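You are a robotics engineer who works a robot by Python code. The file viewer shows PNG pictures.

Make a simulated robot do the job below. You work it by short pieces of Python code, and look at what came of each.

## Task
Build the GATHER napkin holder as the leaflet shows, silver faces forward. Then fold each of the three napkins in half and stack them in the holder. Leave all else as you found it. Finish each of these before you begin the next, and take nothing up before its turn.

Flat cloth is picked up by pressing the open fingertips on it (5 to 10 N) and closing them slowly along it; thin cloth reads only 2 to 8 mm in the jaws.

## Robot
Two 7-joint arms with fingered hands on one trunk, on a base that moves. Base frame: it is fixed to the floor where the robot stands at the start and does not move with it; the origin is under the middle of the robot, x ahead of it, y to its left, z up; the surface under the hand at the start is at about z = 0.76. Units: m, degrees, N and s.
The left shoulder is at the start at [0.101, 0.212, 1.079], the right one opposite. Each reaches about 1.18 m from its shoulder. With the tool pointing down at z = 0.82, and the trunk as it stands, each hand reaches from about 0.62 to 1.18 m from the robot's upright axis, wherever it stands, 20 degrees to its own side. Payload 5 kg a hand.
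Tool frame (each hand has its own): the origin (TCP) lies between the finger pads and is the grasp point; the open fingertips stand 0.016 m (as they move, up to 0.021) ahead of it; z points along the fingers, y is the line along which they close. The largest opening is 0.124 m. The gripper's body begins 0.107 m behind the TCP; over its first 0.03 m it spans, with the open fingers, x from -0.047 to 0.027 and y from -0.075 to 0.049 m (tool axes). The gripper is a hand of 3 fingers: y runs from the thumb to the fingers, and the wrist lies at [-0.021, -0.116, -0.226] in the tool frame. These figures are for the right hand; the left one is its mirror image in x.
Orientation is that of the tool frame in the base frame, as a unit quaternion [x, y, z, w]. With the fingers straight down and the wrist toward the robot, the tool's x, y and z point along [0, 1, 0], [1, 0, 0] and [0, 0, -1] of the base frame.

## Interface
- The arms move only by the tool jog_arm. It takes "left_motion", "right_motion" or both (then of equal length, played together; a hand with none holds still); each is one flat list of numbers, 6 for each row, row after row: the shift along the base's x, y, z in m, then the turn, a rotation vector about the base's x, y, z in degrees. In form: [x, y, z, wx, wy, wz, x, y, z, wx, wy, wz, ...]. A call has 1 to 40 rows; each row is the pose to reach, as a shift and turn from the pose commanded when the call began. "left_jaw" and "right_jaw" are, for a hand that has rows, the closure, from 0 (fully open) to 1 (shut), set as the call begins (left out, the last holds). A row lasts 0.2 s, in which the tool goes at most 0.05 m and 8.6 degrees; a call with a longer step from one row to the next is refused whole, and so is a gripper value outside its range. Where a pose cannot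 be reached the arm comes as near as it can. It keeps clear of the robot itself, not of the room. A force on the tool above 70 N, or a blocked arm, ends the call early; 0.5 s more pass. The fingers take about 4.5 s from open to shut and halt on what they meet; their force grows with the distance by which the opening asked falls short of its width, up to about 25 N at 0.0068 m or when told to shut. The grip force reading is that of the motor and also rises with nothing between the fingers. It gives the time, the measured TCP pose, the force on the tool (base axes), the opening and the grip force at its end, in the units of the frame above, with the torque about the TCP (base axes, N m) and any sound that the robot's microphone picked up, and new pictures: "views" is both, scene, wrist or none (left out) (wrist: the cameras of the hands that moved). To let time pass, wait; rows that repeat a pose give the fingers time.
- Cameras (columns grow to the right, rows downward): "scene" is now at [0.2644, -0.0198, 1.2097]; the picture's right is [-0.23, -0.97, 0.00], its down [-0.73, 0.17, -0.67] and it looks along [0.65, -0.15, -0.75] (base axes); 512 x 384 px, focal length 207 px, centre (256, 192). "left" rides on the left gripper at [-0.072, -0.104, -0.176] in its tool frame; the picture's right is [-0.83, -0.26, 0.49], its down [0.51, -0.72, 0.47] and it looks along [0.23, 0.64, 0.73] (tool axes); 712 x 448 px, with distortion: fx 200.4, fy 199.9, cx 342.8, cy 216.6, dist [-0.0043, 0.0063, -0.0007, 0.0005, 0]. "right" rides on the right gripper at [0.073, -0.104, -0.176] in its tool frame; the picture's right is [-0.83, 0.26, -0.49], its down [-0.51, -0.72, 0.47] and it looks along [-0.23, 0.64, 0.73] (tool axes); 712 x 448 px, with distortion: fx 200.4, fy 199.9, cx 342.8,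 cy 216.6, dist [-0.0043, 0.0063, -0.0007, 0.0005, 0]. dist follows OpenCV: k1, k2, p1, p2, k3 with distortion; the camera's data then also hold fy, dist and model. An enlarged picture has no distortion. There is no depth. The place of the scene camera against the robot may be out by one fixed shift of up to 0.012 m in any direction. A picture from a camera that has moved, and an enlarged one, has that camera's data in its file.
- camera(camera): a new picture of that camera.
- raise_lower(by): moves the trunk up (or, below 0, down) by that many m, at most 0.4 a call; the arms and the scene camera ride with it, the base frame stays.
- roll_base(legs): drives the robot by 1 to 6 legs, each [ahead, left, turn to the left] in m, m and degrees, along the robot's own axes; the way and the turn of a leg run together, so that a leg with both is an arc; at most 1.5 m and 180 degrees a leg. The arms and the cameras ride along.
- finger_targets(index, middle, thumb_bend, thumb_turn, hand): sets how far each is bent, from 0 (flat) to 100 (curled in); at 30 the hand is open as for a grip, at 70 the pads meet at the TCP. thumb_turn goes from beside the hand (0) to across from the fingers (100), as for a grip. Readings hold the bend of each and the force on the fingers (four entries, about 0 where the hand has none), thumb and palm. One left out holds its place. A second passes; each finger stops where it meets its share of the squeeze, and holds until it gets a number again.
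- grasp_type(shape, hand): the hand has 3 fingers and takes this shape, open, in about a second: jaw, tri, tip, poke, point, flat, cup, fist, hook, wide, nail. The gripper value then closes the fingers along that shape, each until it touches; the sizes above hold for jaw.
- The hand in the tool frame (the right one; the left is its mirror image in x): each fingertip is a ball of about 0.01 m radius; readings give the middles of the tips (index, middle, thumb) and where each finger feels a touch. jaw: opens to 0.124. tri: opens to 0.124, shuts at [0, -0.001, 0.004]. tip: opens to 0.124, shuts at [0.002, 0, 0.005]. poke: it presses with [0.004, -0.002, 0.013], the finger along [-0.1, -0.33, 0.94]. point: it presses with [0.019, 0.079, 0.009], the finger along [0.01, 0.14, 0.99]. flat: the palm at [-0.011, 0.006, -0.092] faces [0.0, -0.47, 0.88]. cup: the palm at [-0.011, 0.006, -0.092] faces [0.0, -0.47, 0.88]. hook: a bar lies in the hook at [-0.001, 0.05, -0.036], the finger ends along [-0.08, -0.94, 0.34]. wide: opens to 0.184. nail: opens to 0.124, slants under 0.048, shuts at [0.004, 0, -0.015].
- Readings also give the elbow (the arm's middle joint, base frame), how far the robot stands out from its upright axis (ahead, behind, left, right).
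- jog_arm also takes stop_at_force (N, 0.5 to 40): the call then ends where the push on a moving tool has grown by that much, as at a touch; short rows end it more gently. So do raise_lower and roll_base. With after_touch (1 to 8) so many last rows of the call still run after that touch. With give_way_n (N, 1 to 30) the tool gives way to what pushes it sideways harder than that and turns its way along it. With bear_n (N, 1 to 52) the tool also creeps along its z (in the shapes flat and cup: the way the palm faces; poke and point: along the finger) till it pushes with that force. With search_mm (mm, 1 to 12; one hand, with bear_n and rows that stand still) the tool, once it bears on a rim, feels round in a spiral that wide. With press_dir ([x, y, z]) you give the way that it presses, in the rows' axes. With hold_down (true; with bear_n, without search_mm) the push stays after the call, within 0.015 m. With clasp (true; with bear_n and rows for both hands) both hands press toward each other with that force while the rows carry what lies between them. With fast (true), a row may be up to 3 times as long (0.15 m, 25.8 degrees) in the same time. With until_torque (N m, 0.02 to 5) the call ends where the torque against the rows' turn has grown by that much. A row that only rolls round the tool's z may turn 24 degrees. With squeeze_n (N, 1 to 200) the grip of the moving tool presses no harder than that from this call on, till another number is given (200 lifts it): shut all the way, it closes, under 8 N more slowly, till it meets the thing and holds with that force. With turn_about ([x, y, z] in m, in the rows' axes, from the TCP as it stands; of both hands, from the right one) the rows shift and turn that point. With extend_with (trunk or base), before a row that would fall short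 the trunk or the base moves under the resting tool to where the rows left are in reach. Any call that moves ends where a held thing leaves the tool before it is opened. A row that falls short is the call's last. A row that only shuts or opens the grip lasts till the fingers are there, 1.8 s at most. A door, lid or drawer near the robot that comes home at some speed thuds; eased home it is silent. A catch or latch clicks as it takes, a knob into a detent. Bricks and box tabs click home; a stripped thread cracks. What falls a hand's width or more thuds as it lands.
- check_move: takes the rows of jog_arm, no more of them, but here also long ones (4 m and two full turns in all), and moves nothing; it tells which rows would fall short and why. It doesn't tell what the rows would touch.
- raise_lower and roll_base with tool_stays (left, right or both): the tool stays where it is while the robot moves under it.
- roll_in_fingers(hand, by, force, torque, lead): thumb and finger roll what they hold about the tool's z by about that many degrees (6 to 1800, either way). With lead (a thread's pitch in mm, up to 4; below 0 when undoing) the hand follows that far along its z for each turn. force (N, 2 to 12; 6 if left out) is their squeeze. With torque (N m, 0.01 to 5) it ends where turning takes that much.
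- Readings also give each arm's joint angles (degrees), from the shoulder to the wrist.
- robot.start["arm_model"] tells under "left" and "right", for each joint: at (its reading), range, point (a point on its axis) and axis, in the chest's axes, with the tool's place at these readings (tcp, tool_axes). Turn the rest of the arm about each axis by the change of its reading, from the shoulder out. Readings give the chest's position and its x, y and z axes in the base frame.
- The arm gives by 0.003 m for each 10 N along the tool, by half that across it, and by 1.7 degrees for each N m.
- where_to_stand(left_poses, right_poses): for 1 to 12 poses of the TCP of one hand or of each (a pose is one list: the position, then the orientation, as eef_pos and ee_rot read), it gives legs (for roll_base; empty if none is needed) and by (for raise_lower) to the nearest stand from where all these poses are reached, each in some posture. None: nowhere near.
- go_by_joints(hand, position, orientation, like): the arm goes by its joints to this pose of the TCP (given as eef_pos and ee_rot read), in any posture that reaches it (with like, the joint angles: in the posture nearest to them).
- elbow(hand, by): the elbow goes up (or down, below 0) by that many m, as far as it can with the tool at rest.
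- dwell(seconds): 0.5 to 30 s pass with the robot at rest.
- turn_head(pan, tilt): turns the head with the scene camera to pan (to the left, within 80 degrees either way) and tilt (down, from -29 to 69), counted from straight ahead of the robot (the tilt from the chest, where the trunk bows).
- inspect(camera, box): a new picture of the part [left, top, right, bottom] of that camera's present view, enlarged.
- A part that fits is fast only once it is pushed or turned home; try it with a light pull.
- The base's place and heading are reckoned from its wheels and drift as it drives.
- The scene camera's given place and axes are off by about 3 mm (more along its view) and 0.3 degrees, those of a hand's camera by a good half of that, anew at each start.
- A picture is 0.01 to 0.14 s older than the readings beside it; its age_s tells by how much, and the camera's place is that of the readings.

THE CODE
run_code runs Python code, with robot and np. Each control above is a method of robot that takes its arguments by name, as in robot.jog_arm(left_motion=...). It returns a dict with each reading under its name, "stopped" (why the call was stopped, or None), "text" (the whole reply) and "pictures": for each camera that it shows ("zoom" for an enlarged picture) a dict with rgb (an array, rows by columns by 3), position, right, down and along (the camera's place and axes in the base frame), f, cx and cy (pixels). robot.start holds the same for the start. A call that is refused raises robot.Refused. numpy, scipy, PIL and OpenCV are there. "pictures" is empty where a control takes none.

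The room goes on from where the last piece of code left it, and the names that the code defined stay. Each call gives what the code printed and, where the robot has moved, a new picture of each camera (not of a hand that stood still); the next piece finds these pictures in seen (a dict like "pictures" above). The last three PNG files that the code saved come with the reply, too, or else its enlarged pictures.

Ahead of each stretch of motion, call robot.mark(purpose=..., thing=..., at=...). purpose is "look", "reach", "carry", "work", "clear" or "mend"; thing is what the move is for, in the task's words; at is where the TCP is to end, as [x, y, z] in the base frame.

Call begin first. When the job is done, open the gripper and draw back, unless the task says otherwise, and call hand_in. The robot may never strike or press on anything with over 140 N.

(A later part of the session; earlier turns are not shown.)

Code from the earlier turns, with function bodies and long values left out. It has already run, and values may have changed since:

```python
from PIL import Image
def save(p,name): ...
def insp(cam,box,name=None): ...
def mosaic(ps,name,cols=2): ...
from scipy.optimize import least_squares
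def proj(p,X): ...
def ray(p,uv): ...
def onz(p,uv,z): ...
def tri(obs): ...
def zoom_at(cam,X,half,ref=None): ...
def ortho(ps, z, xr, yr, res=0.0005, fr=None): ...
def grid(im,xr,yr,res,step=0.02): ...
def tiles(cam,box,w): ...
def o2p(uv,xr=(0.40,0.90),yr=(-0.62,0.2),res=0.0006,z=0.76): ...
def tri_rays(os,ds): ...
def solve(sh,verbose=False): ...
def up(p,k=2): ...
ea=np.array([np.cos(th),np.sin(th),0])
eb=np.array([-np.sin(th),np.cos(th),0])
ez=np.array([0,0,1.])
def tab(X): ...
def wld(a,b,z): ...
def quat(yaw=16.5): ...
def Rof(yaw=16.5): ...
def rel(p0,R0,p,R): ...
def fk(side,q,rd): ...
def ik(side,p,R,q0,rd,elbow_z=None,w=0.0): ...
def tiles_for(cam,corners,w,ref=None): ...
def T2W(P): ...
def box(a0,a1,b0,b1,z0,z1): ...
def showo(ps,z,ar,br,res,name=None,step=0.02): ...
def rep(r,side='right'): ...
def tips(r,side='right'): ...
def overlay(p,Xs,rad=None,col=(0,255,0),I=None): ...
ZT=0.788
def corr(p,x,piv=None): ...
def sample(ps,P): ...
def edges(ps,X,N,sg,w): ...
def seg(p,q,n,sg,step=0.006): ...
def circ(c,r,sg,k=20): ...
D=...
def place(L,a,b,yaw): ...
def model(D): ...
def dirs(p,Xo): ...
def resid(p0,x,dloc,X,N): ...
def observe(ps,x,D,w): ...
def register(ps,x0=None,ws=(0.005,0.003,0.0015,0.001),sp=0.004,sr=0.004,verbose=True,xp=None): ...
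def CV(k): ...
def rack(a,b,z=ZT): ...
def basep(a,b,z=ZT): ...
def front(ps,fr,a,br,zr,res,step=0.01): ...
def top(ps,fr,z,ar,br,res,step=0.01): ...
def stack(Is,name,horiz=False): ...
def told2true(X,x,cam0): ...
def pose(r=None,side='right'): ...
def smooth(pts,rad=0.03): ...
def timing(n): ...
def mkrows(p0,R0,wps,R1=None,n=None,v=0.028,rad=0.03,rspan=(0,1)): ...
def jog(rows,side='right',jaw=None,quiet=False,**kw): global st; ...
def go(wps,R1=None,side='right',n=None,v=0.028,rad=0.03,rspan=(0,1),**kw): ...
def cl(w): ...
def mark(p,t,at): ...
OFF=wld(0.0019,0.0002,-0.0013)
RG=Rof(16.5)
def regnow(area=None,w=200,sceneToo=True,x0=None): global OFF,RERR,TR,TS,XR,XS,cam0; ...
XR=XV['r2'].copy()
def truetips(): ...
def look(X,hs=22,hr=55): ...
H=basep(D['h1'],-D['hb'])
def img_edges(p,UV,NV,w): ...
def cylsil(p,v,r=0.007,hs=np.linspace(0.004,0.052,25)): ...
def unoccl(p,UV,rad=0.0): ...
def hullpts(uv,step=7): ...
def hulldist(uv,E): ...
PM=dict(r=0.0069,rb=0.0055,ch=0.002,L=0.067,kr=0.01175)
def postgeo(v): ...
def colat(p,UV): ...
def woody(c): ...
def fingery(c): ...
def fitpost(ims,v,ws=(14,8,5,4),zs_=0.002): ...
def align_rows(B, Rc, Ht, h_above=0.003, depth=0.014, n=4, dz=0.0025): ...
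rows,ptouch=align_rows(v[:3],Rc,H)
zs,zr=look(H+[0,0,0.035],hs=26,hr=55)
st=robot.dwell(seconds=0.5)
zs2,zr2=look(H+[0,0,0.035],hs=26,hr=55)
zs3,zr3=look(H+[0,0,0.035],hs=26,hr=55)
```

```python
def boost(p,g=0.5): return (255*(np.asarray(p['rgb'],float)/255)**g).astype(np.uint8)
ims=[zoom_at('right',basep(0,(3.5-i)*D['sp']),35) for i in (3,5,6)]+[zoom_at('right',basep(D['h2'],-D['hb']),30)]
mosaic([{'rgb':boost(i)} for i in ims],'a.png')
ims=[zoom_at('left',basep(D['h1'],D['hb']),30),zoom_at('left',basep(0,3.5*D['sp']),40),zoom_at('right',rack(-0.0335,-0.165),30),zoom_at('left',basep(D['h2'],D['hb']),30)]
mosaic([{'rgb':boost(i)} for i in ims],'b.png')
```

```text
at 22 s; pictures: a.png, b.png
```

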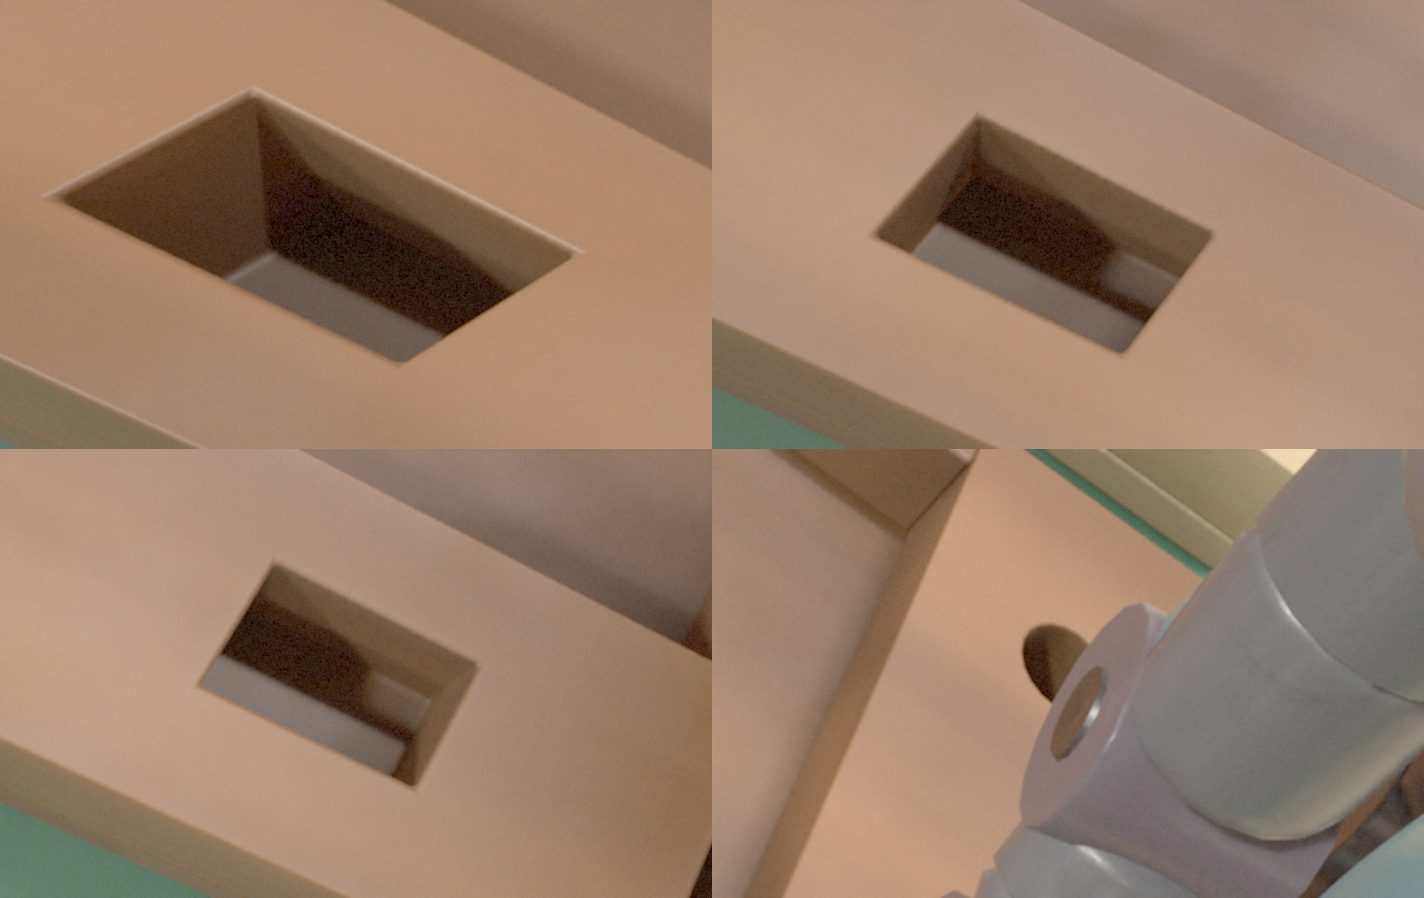

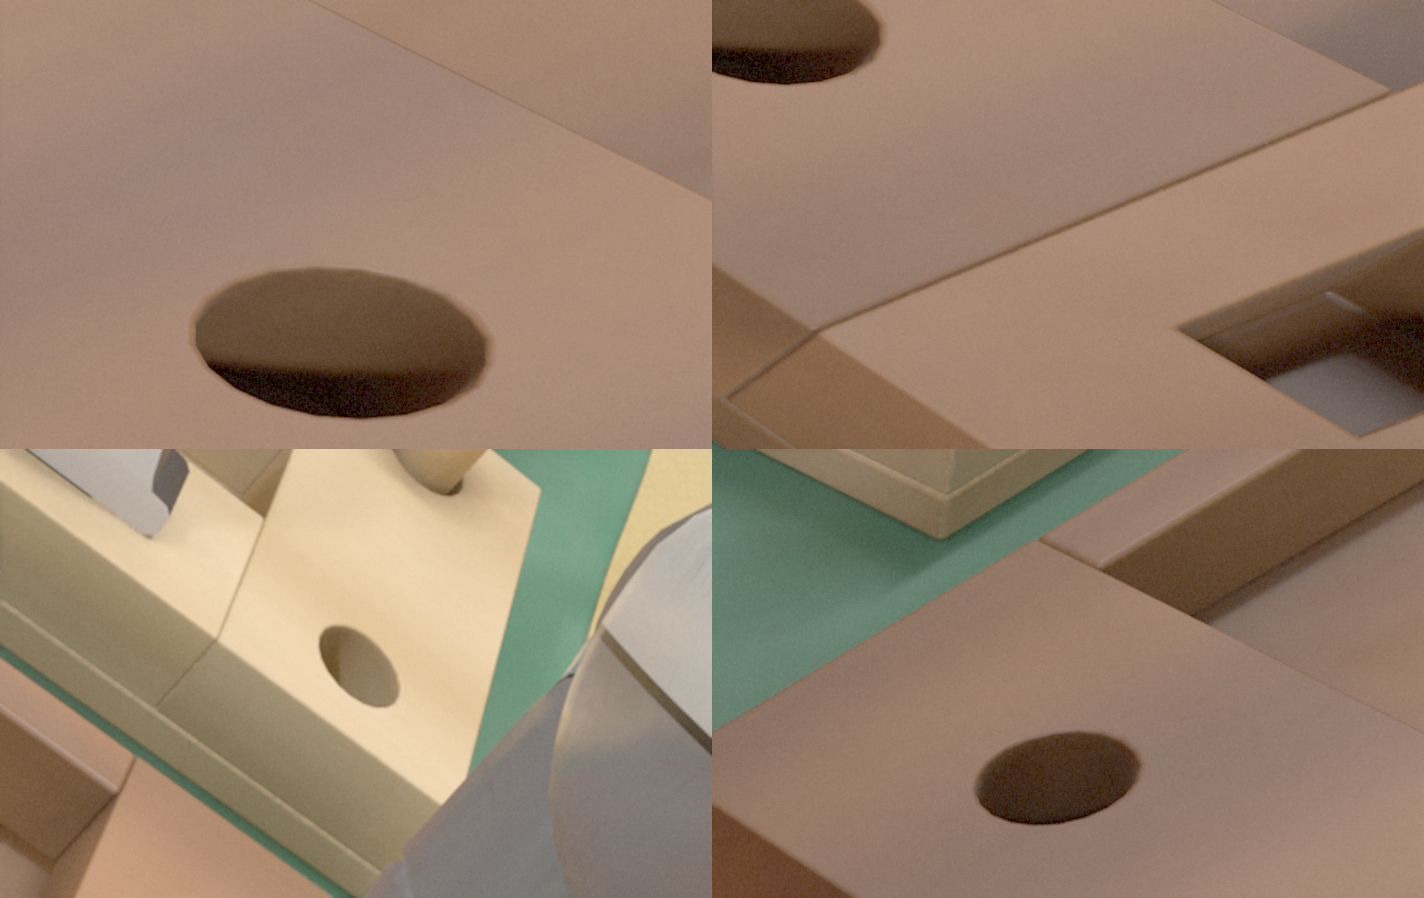

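```python
mark('mend','post',H+[0,0,0.059])
p,R=pose()
g=H+[0,0,0.050]-RG.apply([-0.003,0.0008,0.009])-OFF
rows=mkrows(p,R,[g],RG,n=3)
jog(np.r_[np.zeros((2,6)),rows],jaw=cl(0.028))
jog(np.zeros((1,6)),jaw=1.0,squeeze_n=200)
print(st['right_fingertips'],st.get('right_touch'))
zs3,zr3=look(H+[0,0,0.035],hs=26,hr=55); stack([zs3['rgb'],zr3['rgb']],'a.png',True)
```

```text
t 24.4 stop None | tcp [ 0.5376 -0.4342  0.848 ] rot [0.3 0.  0.1] | F [ 0.3 -0.1 -0.1] w 0.026 g 0.2 [0.0, 0.0, 0.0, 0.1, 0.0, 0.0]
    right joints allow a turn about the tool's z of [120.0, -210.0]
t 25.9 stop None | tcp [ 0.5378 -0.4338  0.8501] rot [ 0.2 -0.1  0.1] | F [0.1 0.7 4.8] w 0.015 g 25.0 [5.6, 11.4, 0.0, 0.0, 14.8, 0.0]
    right joints allow a turn about the tool's z of [120.0, -210.0]
[[0.0085, 0.008, 0.0031], [-0.0164, 0.019, 0.0054], [0.0027, -0.0097, 0.0017]] [[0.0018, 0.006, 0.0082], [-0.0138, 0.0143, 0.0068], [-0.0008, -0.0036, 0.0039]]
at 26 s; pictures: scene, right, a.png
```

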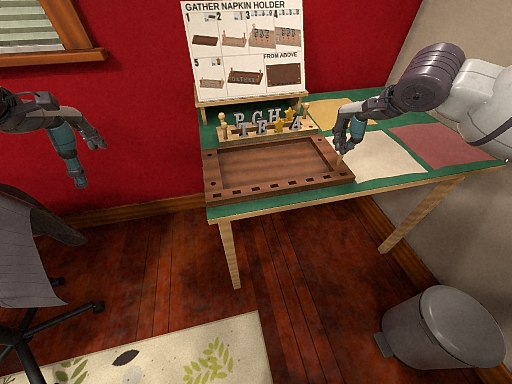

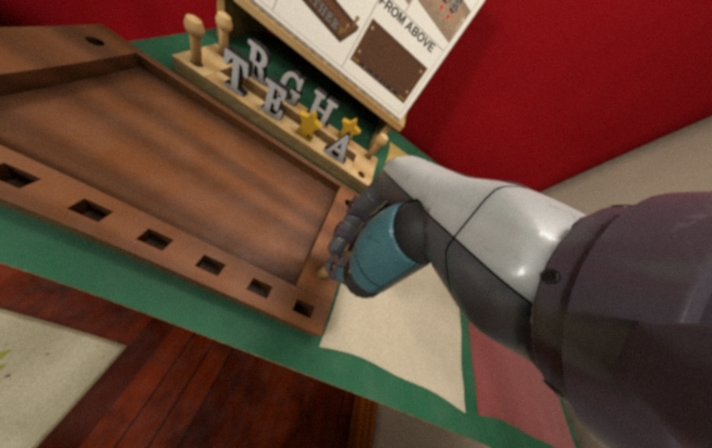

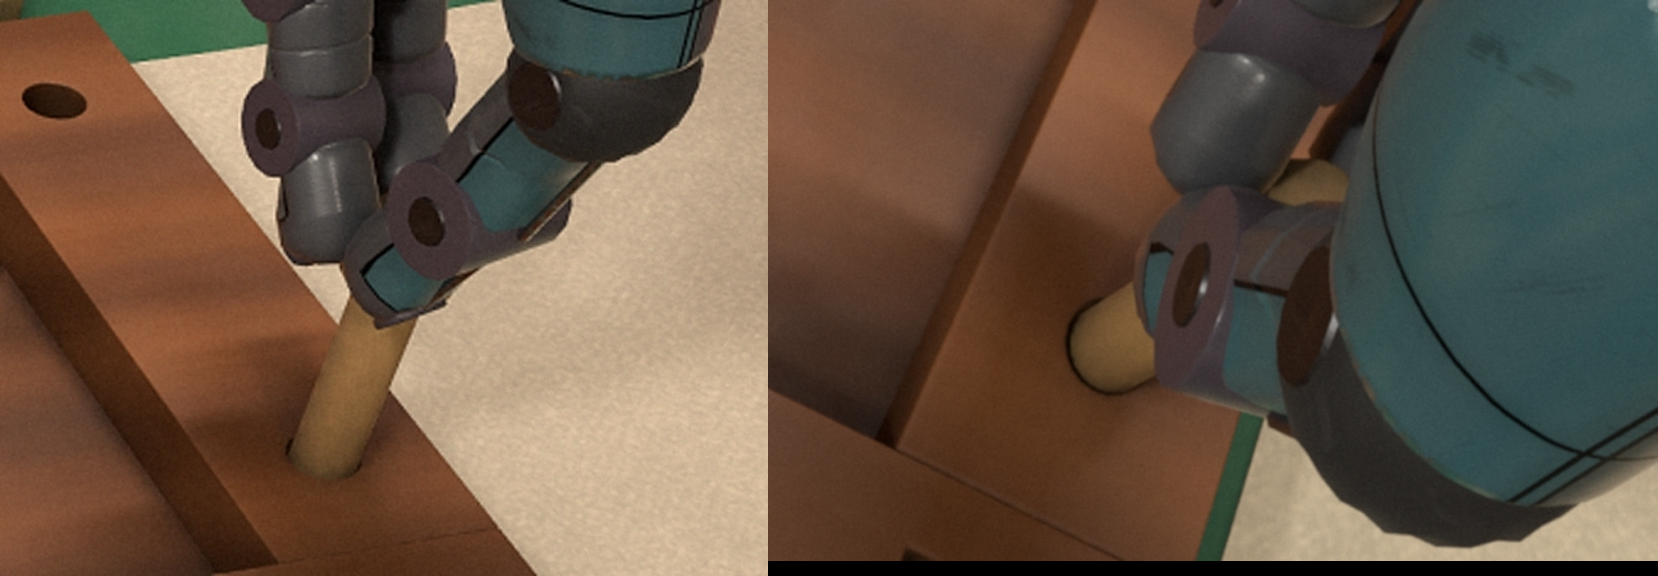

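```python
regnow(area=box(0.48,0.72,-0.47,-0.15,ZT,ZT),sceneToo=False)
p,R=pose(); T=np.array(st['right_touch']); C=np.array(st['right_fingertips'])
print('knob from touches',least_squares(lambda k:np.r_[np.linalg.norm(T-k,axis=1)-0.012,0.3*np.cross((T-C)/np.linalg.norm(T-C,axis=1)[:,None],k-T).ravel()],[-0.005,0.003,0.01]).x.round(4))
v2,Is=fitpost([zs3,corr(up(zoom_at('right',H+[0,0,0.03],55),1.25),XR)],np.r_[H-[0,0,0.017],0.04,-0.06],ws=(12,8,4),zs_=0.0003)
print('bottom-hole',tab(v2[:3]-H),'tilt',np.degrees(v2[3:]).round(2), 'knob',tab(v2[:3]+PM['L']*(ez+v2[3]*ea+v2[4]*eb)-H))
print('tcp-H',tab(p+OFF-H))
stack(Is,'a.png',True)
```

```text
n 214 med mm 0.21 shift [ 0.0027 -0.0023  0.0003] rot [0.3  0.38 0.1 ]
true tcp [ 0.5395 -0.435   0.8494] OFF [ 0.0017 -0.0012 -0.0007]
knob from touches [-0.009   0.0036  0.01  ]
fit rms px 0.48
bottom-hole [-0.0014  0.0012 -0.017 ] tilt [ 2.69 -3.13] knob [ 0.0018 -0.0025  0.05  ]
tcp-H [-0.0008  0.0028  0.0614]
at 26 s; pictures: a.png
```

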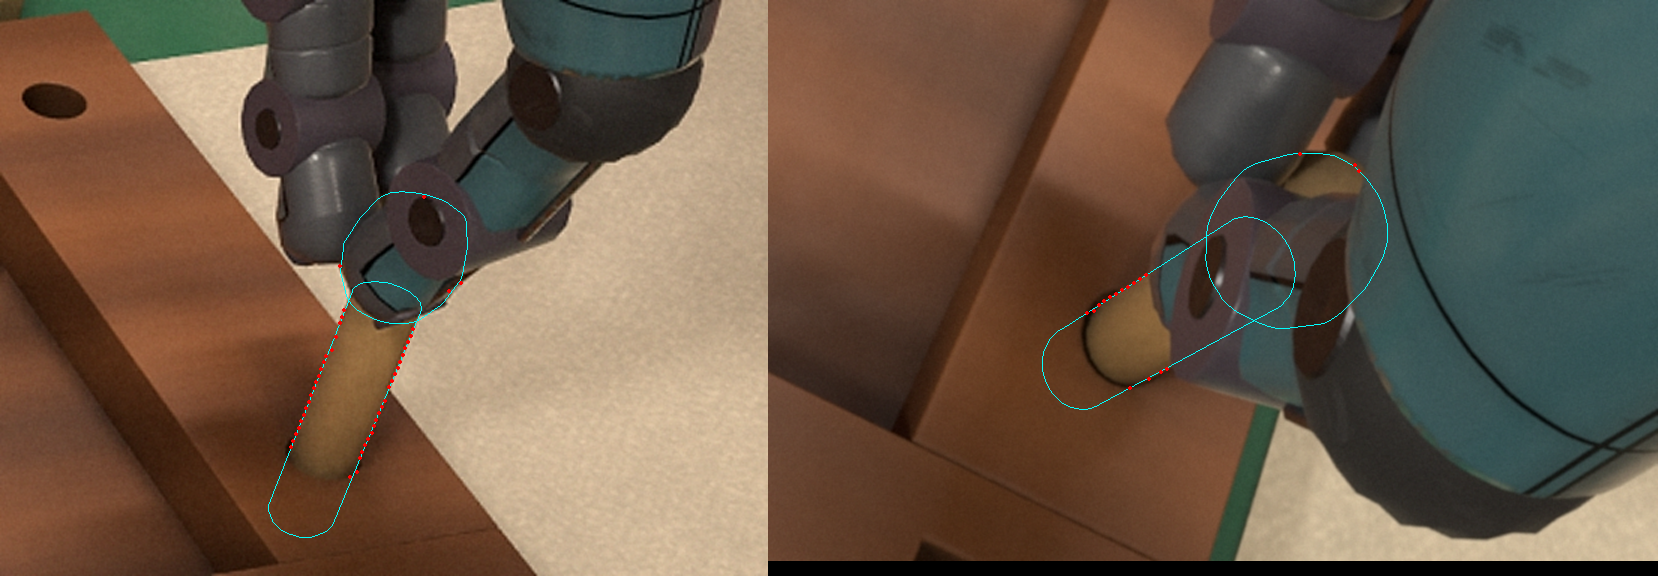

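```python
mark('work','post',pose()[0]-[0,0,0.005])
d=wld(-0.0025,0.003,0)
jog([np.r_[d*u,0,0,0] for u in (0.5,1,1,1,1,1,1)],bear_n=25,press_dir=[0,0,-1])
print(st['right_fingertips'],st.get('right_touch'),st.get('right_mean force'))
zs3,zr3=look(H+[0,0,0.035],hs=26,hr=55); stack([zs3['rgb'],zr3['rgb']],'a.png',True)
```

```text
t 27.5 stop None | tcp [ 0.5355 -0.4294  0.8489] rot [-0.2 -1.   0.2] | F [ 0.3  0.6 25.2] w 0.0125 g 24.7 [0.0, 20.5, 0.0, 0.1, 26.1, 0.0]
    right joints allow a turn about the tool's z of [120.0, -210.0]
[[0.0082, 0.0062, 0.0019], [-0.0172, 0.0188, 0.0056], [0.0042, -0.0084, 0.0002]] [None, [-0.0133, 0.0143, 0.0068], [-0.0006, -0.0032, 0.0021]] [0.29, 0.6, 23.23]
at 28 s; pictures: scene, right, a.png
```

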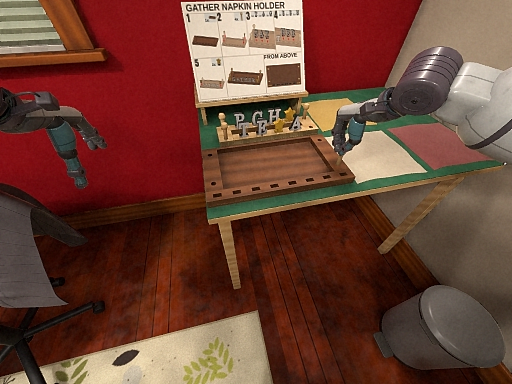

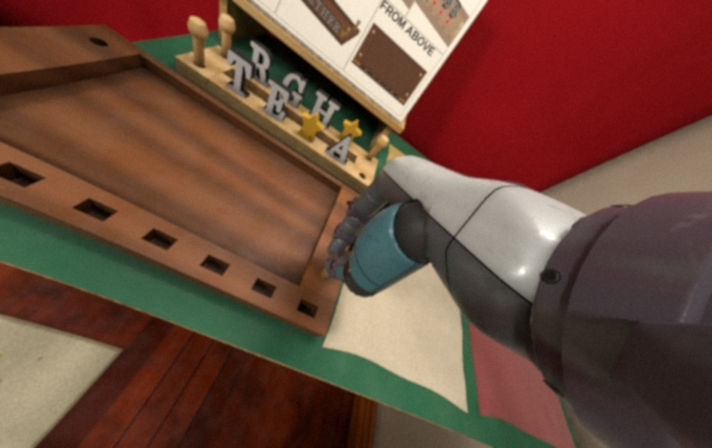

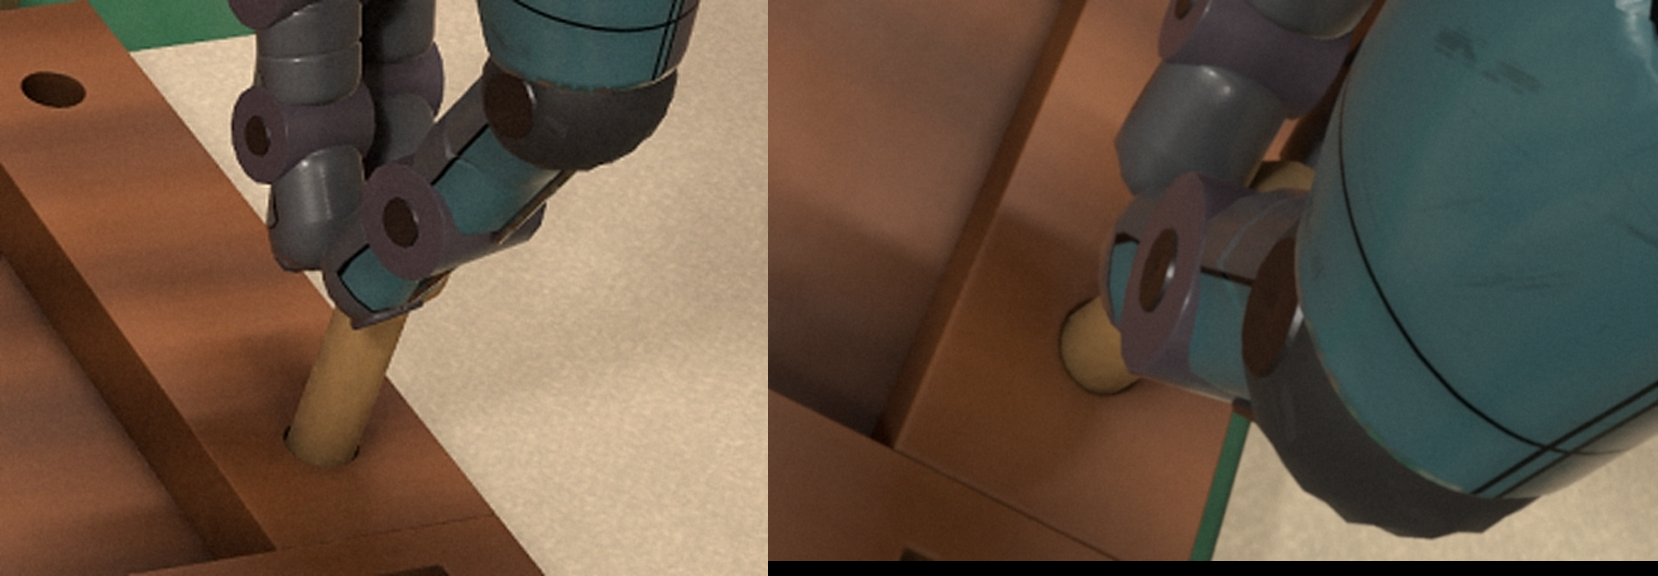

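```python
def tobase(X):
    t=np.array([X@ea-D['ba'],X@eb-D['bb']]); c,s=np.cos(np.radians(D['byaw'])),np.sin(np.radians(D['byaw']))
    return np.array([c*t[0]+s*t[1],-s*t[0]+c*t[1],X[2]-ZT])
regnow(area=box(0.48,0.72,-0.47,-0.15,ZT,ZT),sceneToo=False)
SL=[corr(zoom_at('right',basep(0,(3.5-i)*D['sp']),35),XR) for i in (3,4,5,6)]
print(tobase(SL[0]['position']))
mosaic([{'rgb':boost(i,0.4)} for i in SL],'a.png')
stack([Image.fromarray(boost({'rgb':np.asarray(top([SL[k]],basep,0,(-0.012,0.012),((3.5-i)*D['sp']-0.016,(3.5-i)*D['sp']+0.016),0.00008,1))},0.4)) for k,i in enumerate((3,4,5,6))],'b.png',True)
```

```text
n 207 med mm 0.13 shift [ 0.0028 -0.0026  0.0002] rot [0.35 0.38 0.1 ]
true tcp [ 0.5372 -0.4307  0.848 ] OFF [ 0.0017 -0.0013 -0.0009]
[-0.06289328 -0.1175351   0.23470289]
at 28 s; pictures: a.png, b.png
```

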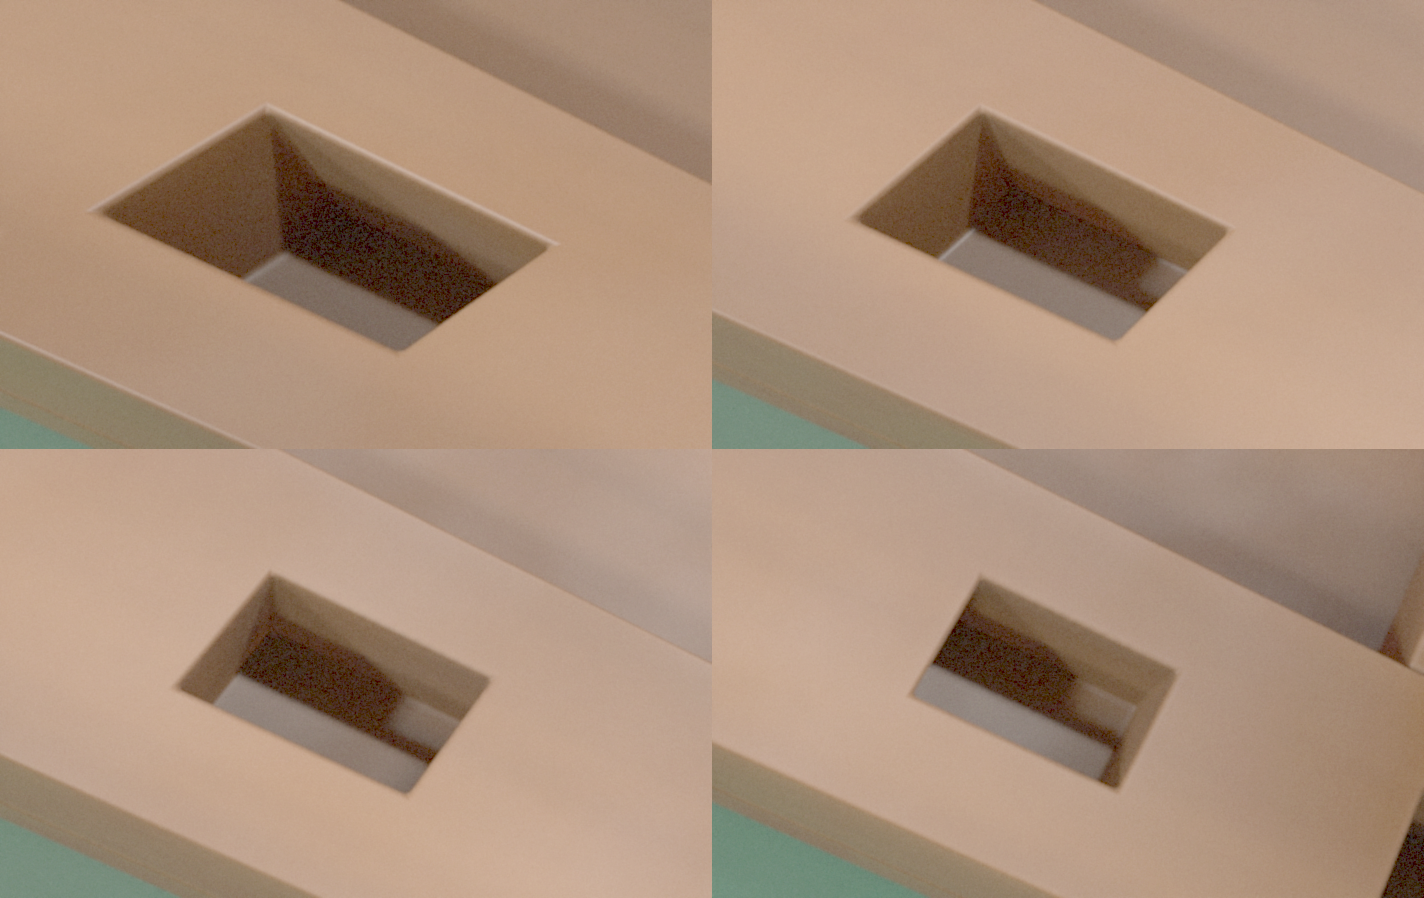

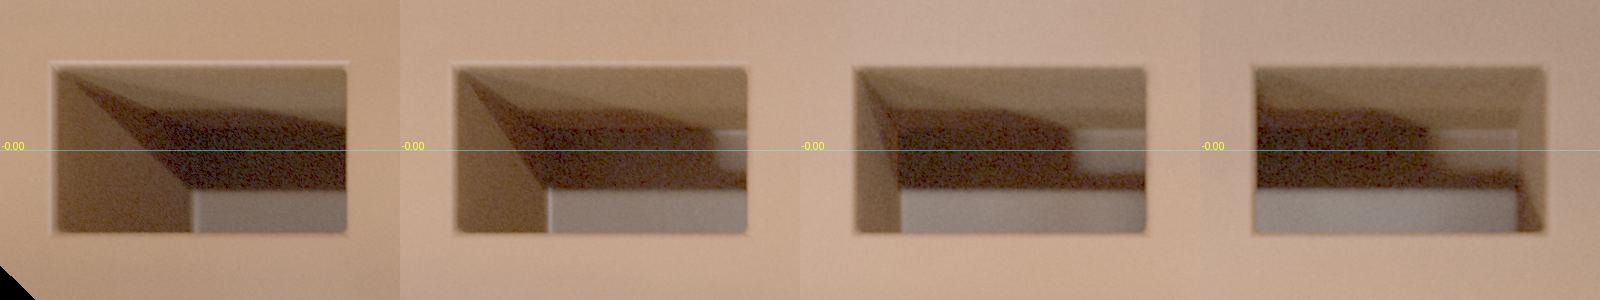

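```python
regnow(area=box(0.48,0.72,-0.47,-0.15,ZT,ZT))
zs3,zr3=look(H+[0,0,0.03],hs=22,hr=45)
v2,Is=fitpost([zs3,zr3],np.r_[H-[0,0,0.018],0.0,-0.0],ws=(12,8,4),zs_=0.0002)
print('bottom-hole',tab(v2[:3]-H),'tilt',np.degrees(v2[3:]).round(2), 'knob',tab(v2[:3]+PM['L']*(ez+v2[3]*ea+v2[4]*eb)-H))
stack(Is,'a.png',True); print(st['text'])
```

```text
n 206 med mm 0.12 shift [ 0.0028 -0.0027  0.0001] rot [0.38 0.38 0.11]
true tcp [ 0.5373 -0.4307  0.8478] OFF [ 0.0018 -0.0013 -0.0011]
n 381 med mm 0.1 shift [ 0.0041 -0.0017  0.0033] rot [-0.12 -0.05 -0.13]
fit rms px 0.44
bottom-hole [-0.0038  0.0029 -0.018 ] tilt [ 3.76 -2.86] knob [ 0.0006 -0.0004  0.049 ]
clock: 27.5
left_eef_pos: [0.4835, 0.3839, 0.8874]
left_ee_rot: [0.597, 0.802, -0.002, -0.002]
left_force: [0.2, -0.1, -0.1]
left_mean force: [0.17, -0.12, 0.01]
left_ft_torque: [0.0, 0.03, 0.0]
left_width: 0.1237
left_gripper_force: 0.0
left_shape: jaw
left_bend: [30.0, 30.0, 30.0, 97.0]
left_finger forces: [0.1, 0.1, 0.0, 0.0, 0.0, 0.1]
left_fingertips: [[-0.0086, 0.0713, 0.0041], [0.0159, 0.0724, 0.0055], [0.0005, -0.0711, 0.0015]]
left_joint angles: [81.3, 48.9, -27.0, 119.9, 47.3, -98.2, 39.9]
left_elbow: [0.044, 0.547, 0.87]
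right_eef_pos: [0.6354, -0.2596, 0.8489]
right_ee_rot: [0.597, 0.802, 0.006, 0.007]
right_force: [0.1, 0.7, 25.2]
right_mean force: [0.29, 0.6, 23.23]
right_ft_torque: [-0.15, -0.22, 0.01]
right_width: 0.0125
right_gripper_force: 24.7
right_shape: jaw
right_bend: [72.0, 64.0, 67.0, 100.0]
right_finger forces: [0.0, 20.5, 0.0, 0.1, 26.1, 0.0]
right_fingertips: [[0.0082, 0.0062, 0.0019], [-0.0172, 0.0188, 0.0056], [0.0042, -0.0084, 0.0002]]
right_touch: [-, [-0.0133, 0.0143, 0.0068], [-0.0006, -0.0032, 0.0021]]
right_joint angles: [92.7, 77.1, -53.5, 121.9, 59.4, -69.0, 45.6]
right_elbow: [0.2711, -0.6708, 1.0219]
right joints allow a turn about the tool's z of: [120.0, -210.0]
trunk travel left (down, up): [-0.267, 0.296]
robot x, y, heading: [-0.1356, -0.0918, 16.1]
stands out: [0.82, 0.3, 0.66, 0.76]
chest position: [-0.0569, -0.0668, 1.0917]
chest axes: [[0.772, 0.2286, -0.5931], [-0.2847, 0.9586, -0.0011], [0.5683, 0.1697, 0.8051]]
head pan, tilt: [-13.2, 48.2]
at 28 s; pictures: a.png
```

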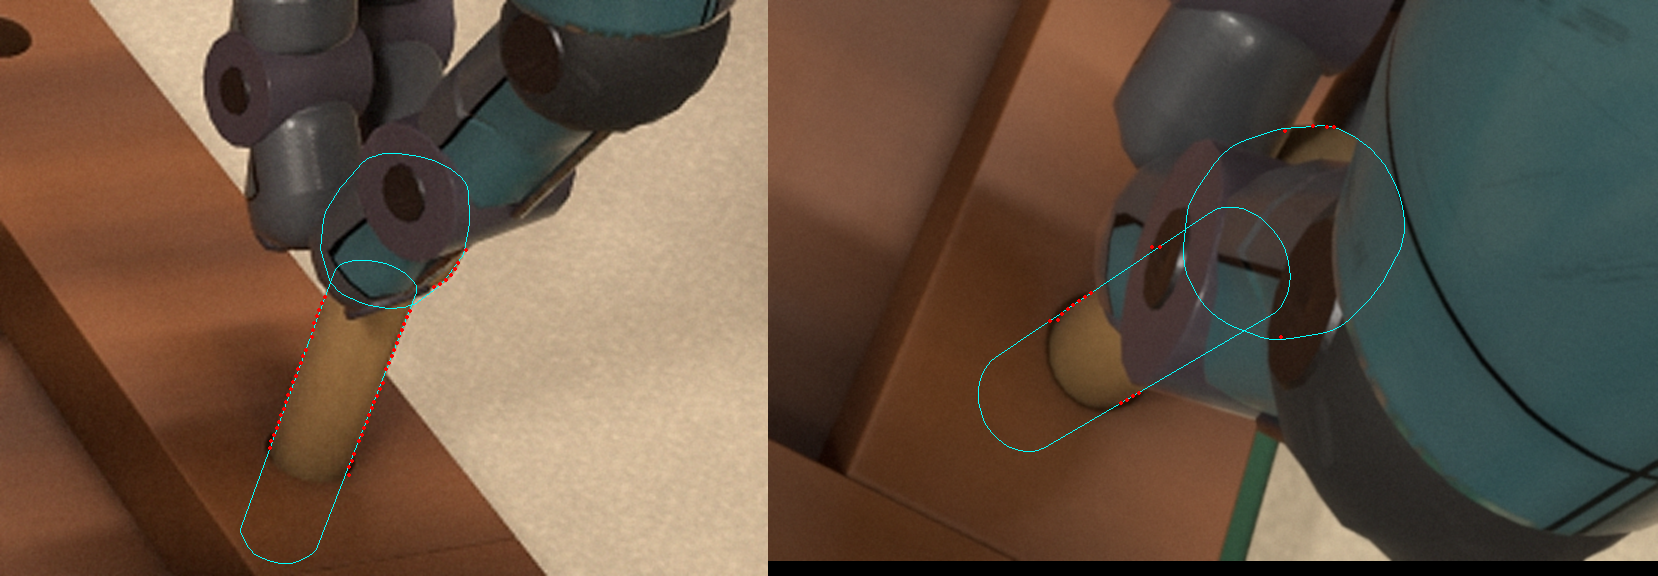

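```python
jog([[0,0,z,0,0,0] for z in (0.005,0.010,0.013,0.015,0.015,0.015)])
print(st['right_fingertips'],st.get('right_touch'),st.get('right_mean force'))
zs4,zr4=look(H+[0,0,0.03],hs=22,hr=45); stack([zs4['rgb'],zr4['rgb']],'a.png',True)
```

```text
t 29.1 stop None | tcp [ 0.5356 -0.4304  0.8514] rot [ 0.1 -0.1  0.1] | F [0.4 0.3 2.1] w 0.01 g 25.2 [0.0, 12.5, 0.0, 0.0, 18.6, 0.0]
    right joints allow a turn about the tool's z of [120.0, -210.0]
[[0.0082, 0.0062, 0.0019], [-0.0166, 0.019, 0.0059], [0.0033, -0.008, 0.0017]] [None, [-0.0139, 0.0133, 0.0085], [0.0017, -0.0021, 0.0026]] [0.69, -0.05, 1.72]
at 29 s; pictures: scene, a.png
```

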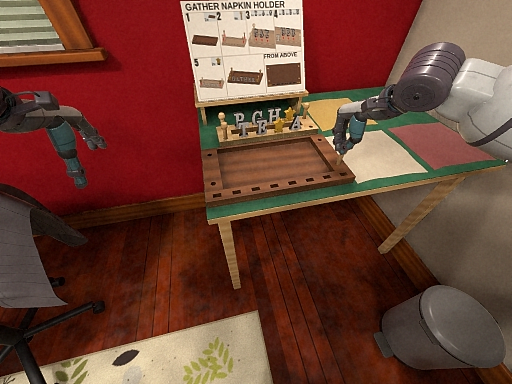

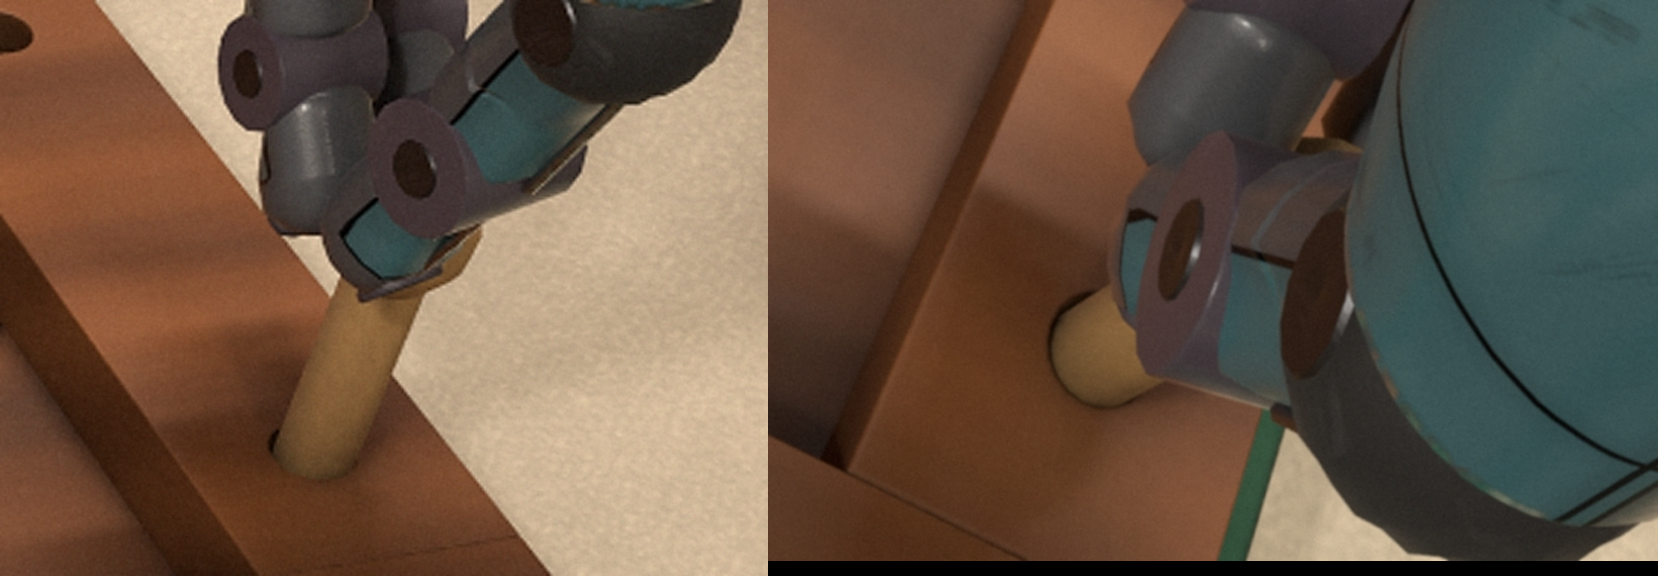

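```python
ref=robot.camera(camera='right')['pictures']['right']; save(up(ref,1.5),'b.png')
Lf=up(insp('right',[290,5,380,62]),2); save(Lf,'a.png')
Ls=up(insp('scene',[222,58,270,94]),2.5); save(Ls,'c.png')
```

```text
at 29 s; pictures: b.png, a.png, c.png
```

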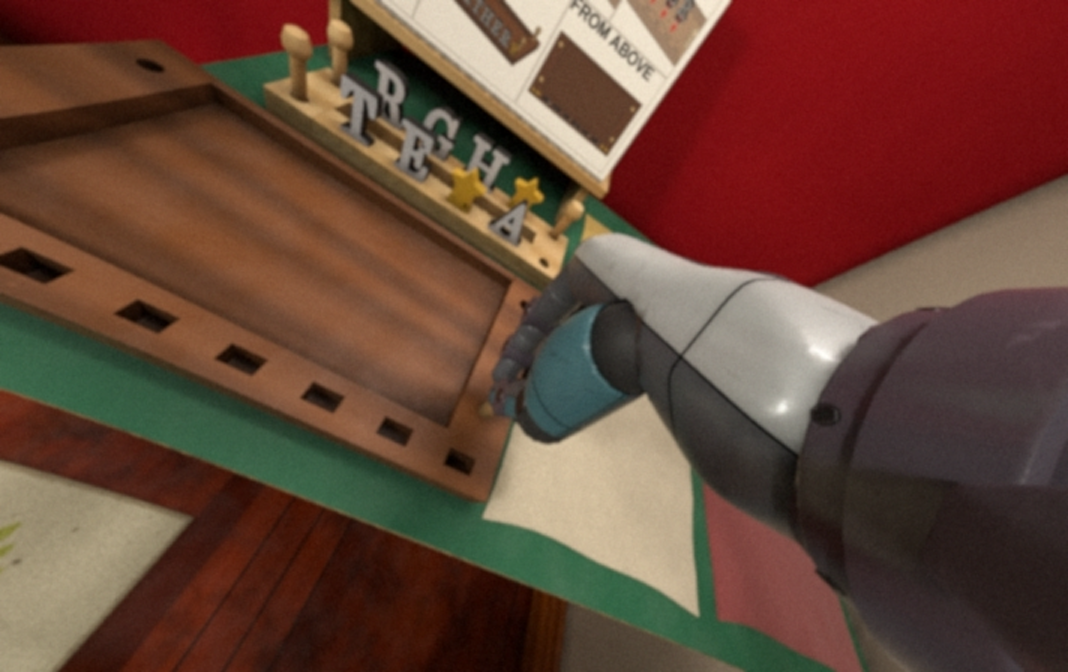

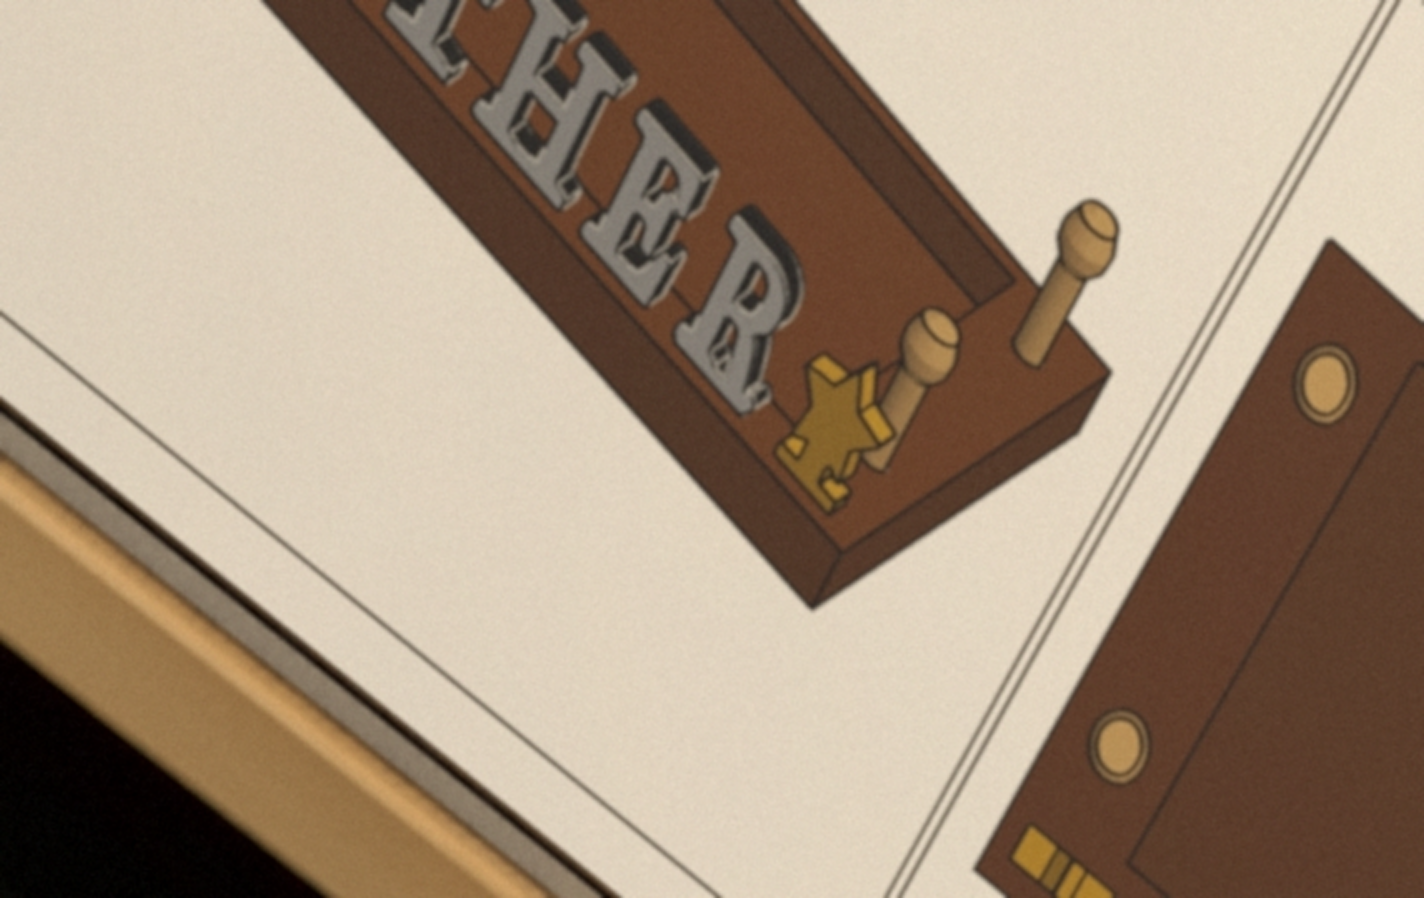

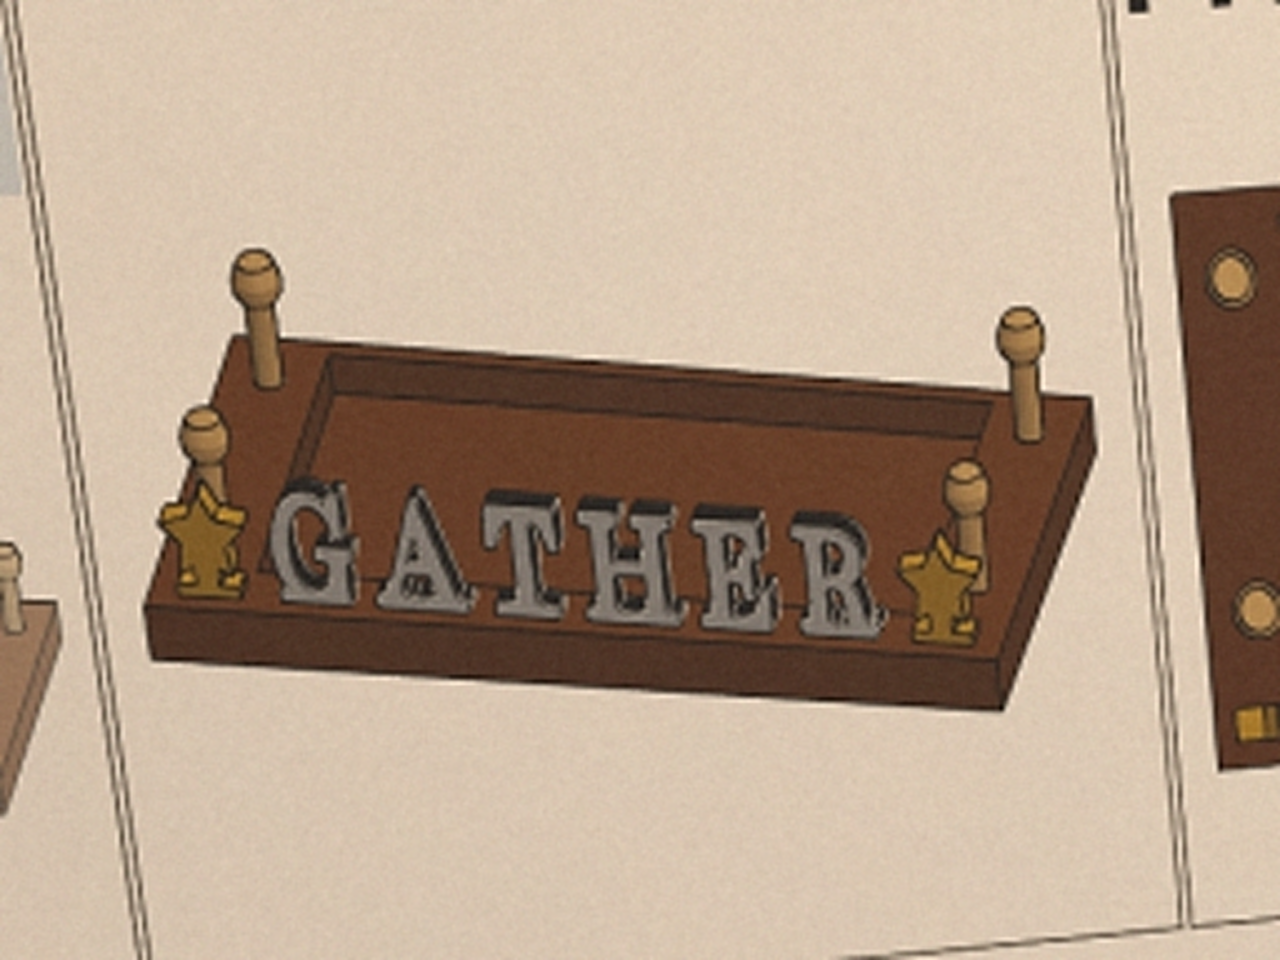

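```python
mark('work','post',H+[0,0,0.071])
p,R=pose(); g=H+wld(-0.003,0.004,0.074)-OFF
go([p+[0,0,0.008],g],n=5,rad=0.004)
print(st['right_fingertips'],st.get('right_touch'))
zs4,zr4=look(H+[0,0,0.04],hs=22,hr=45); stack([zs4['rgb'],zr4['rgb']],'a.png',True)
```

```text
t 30.7 stop stopped in row 5 (right hand): the held thing left the tool; the commanded pose is now the measured one | tcp [ 0.5354 -0.4327  0.8624] rot [ 0.2 -0.   0.1] | F [ 0.2  0.  -0.2] w 0.001 g 0.1 [0.0, 0.1, 0.1, 0.1, 0.0, 0.1]
    right joints allow a turn about the tool's z of [130.0, -210.0]
    stopped in row 5 (right hand) the held thing left the tool; the commanded pose is now the measured one
[[0.0083, 0.0104, 0.0045], [-0.0169, 0.0109, 0.0052], [-0.0007, -0.0108, 0.0035]] None
at 31 s; pictures: scene, right, a.png
```

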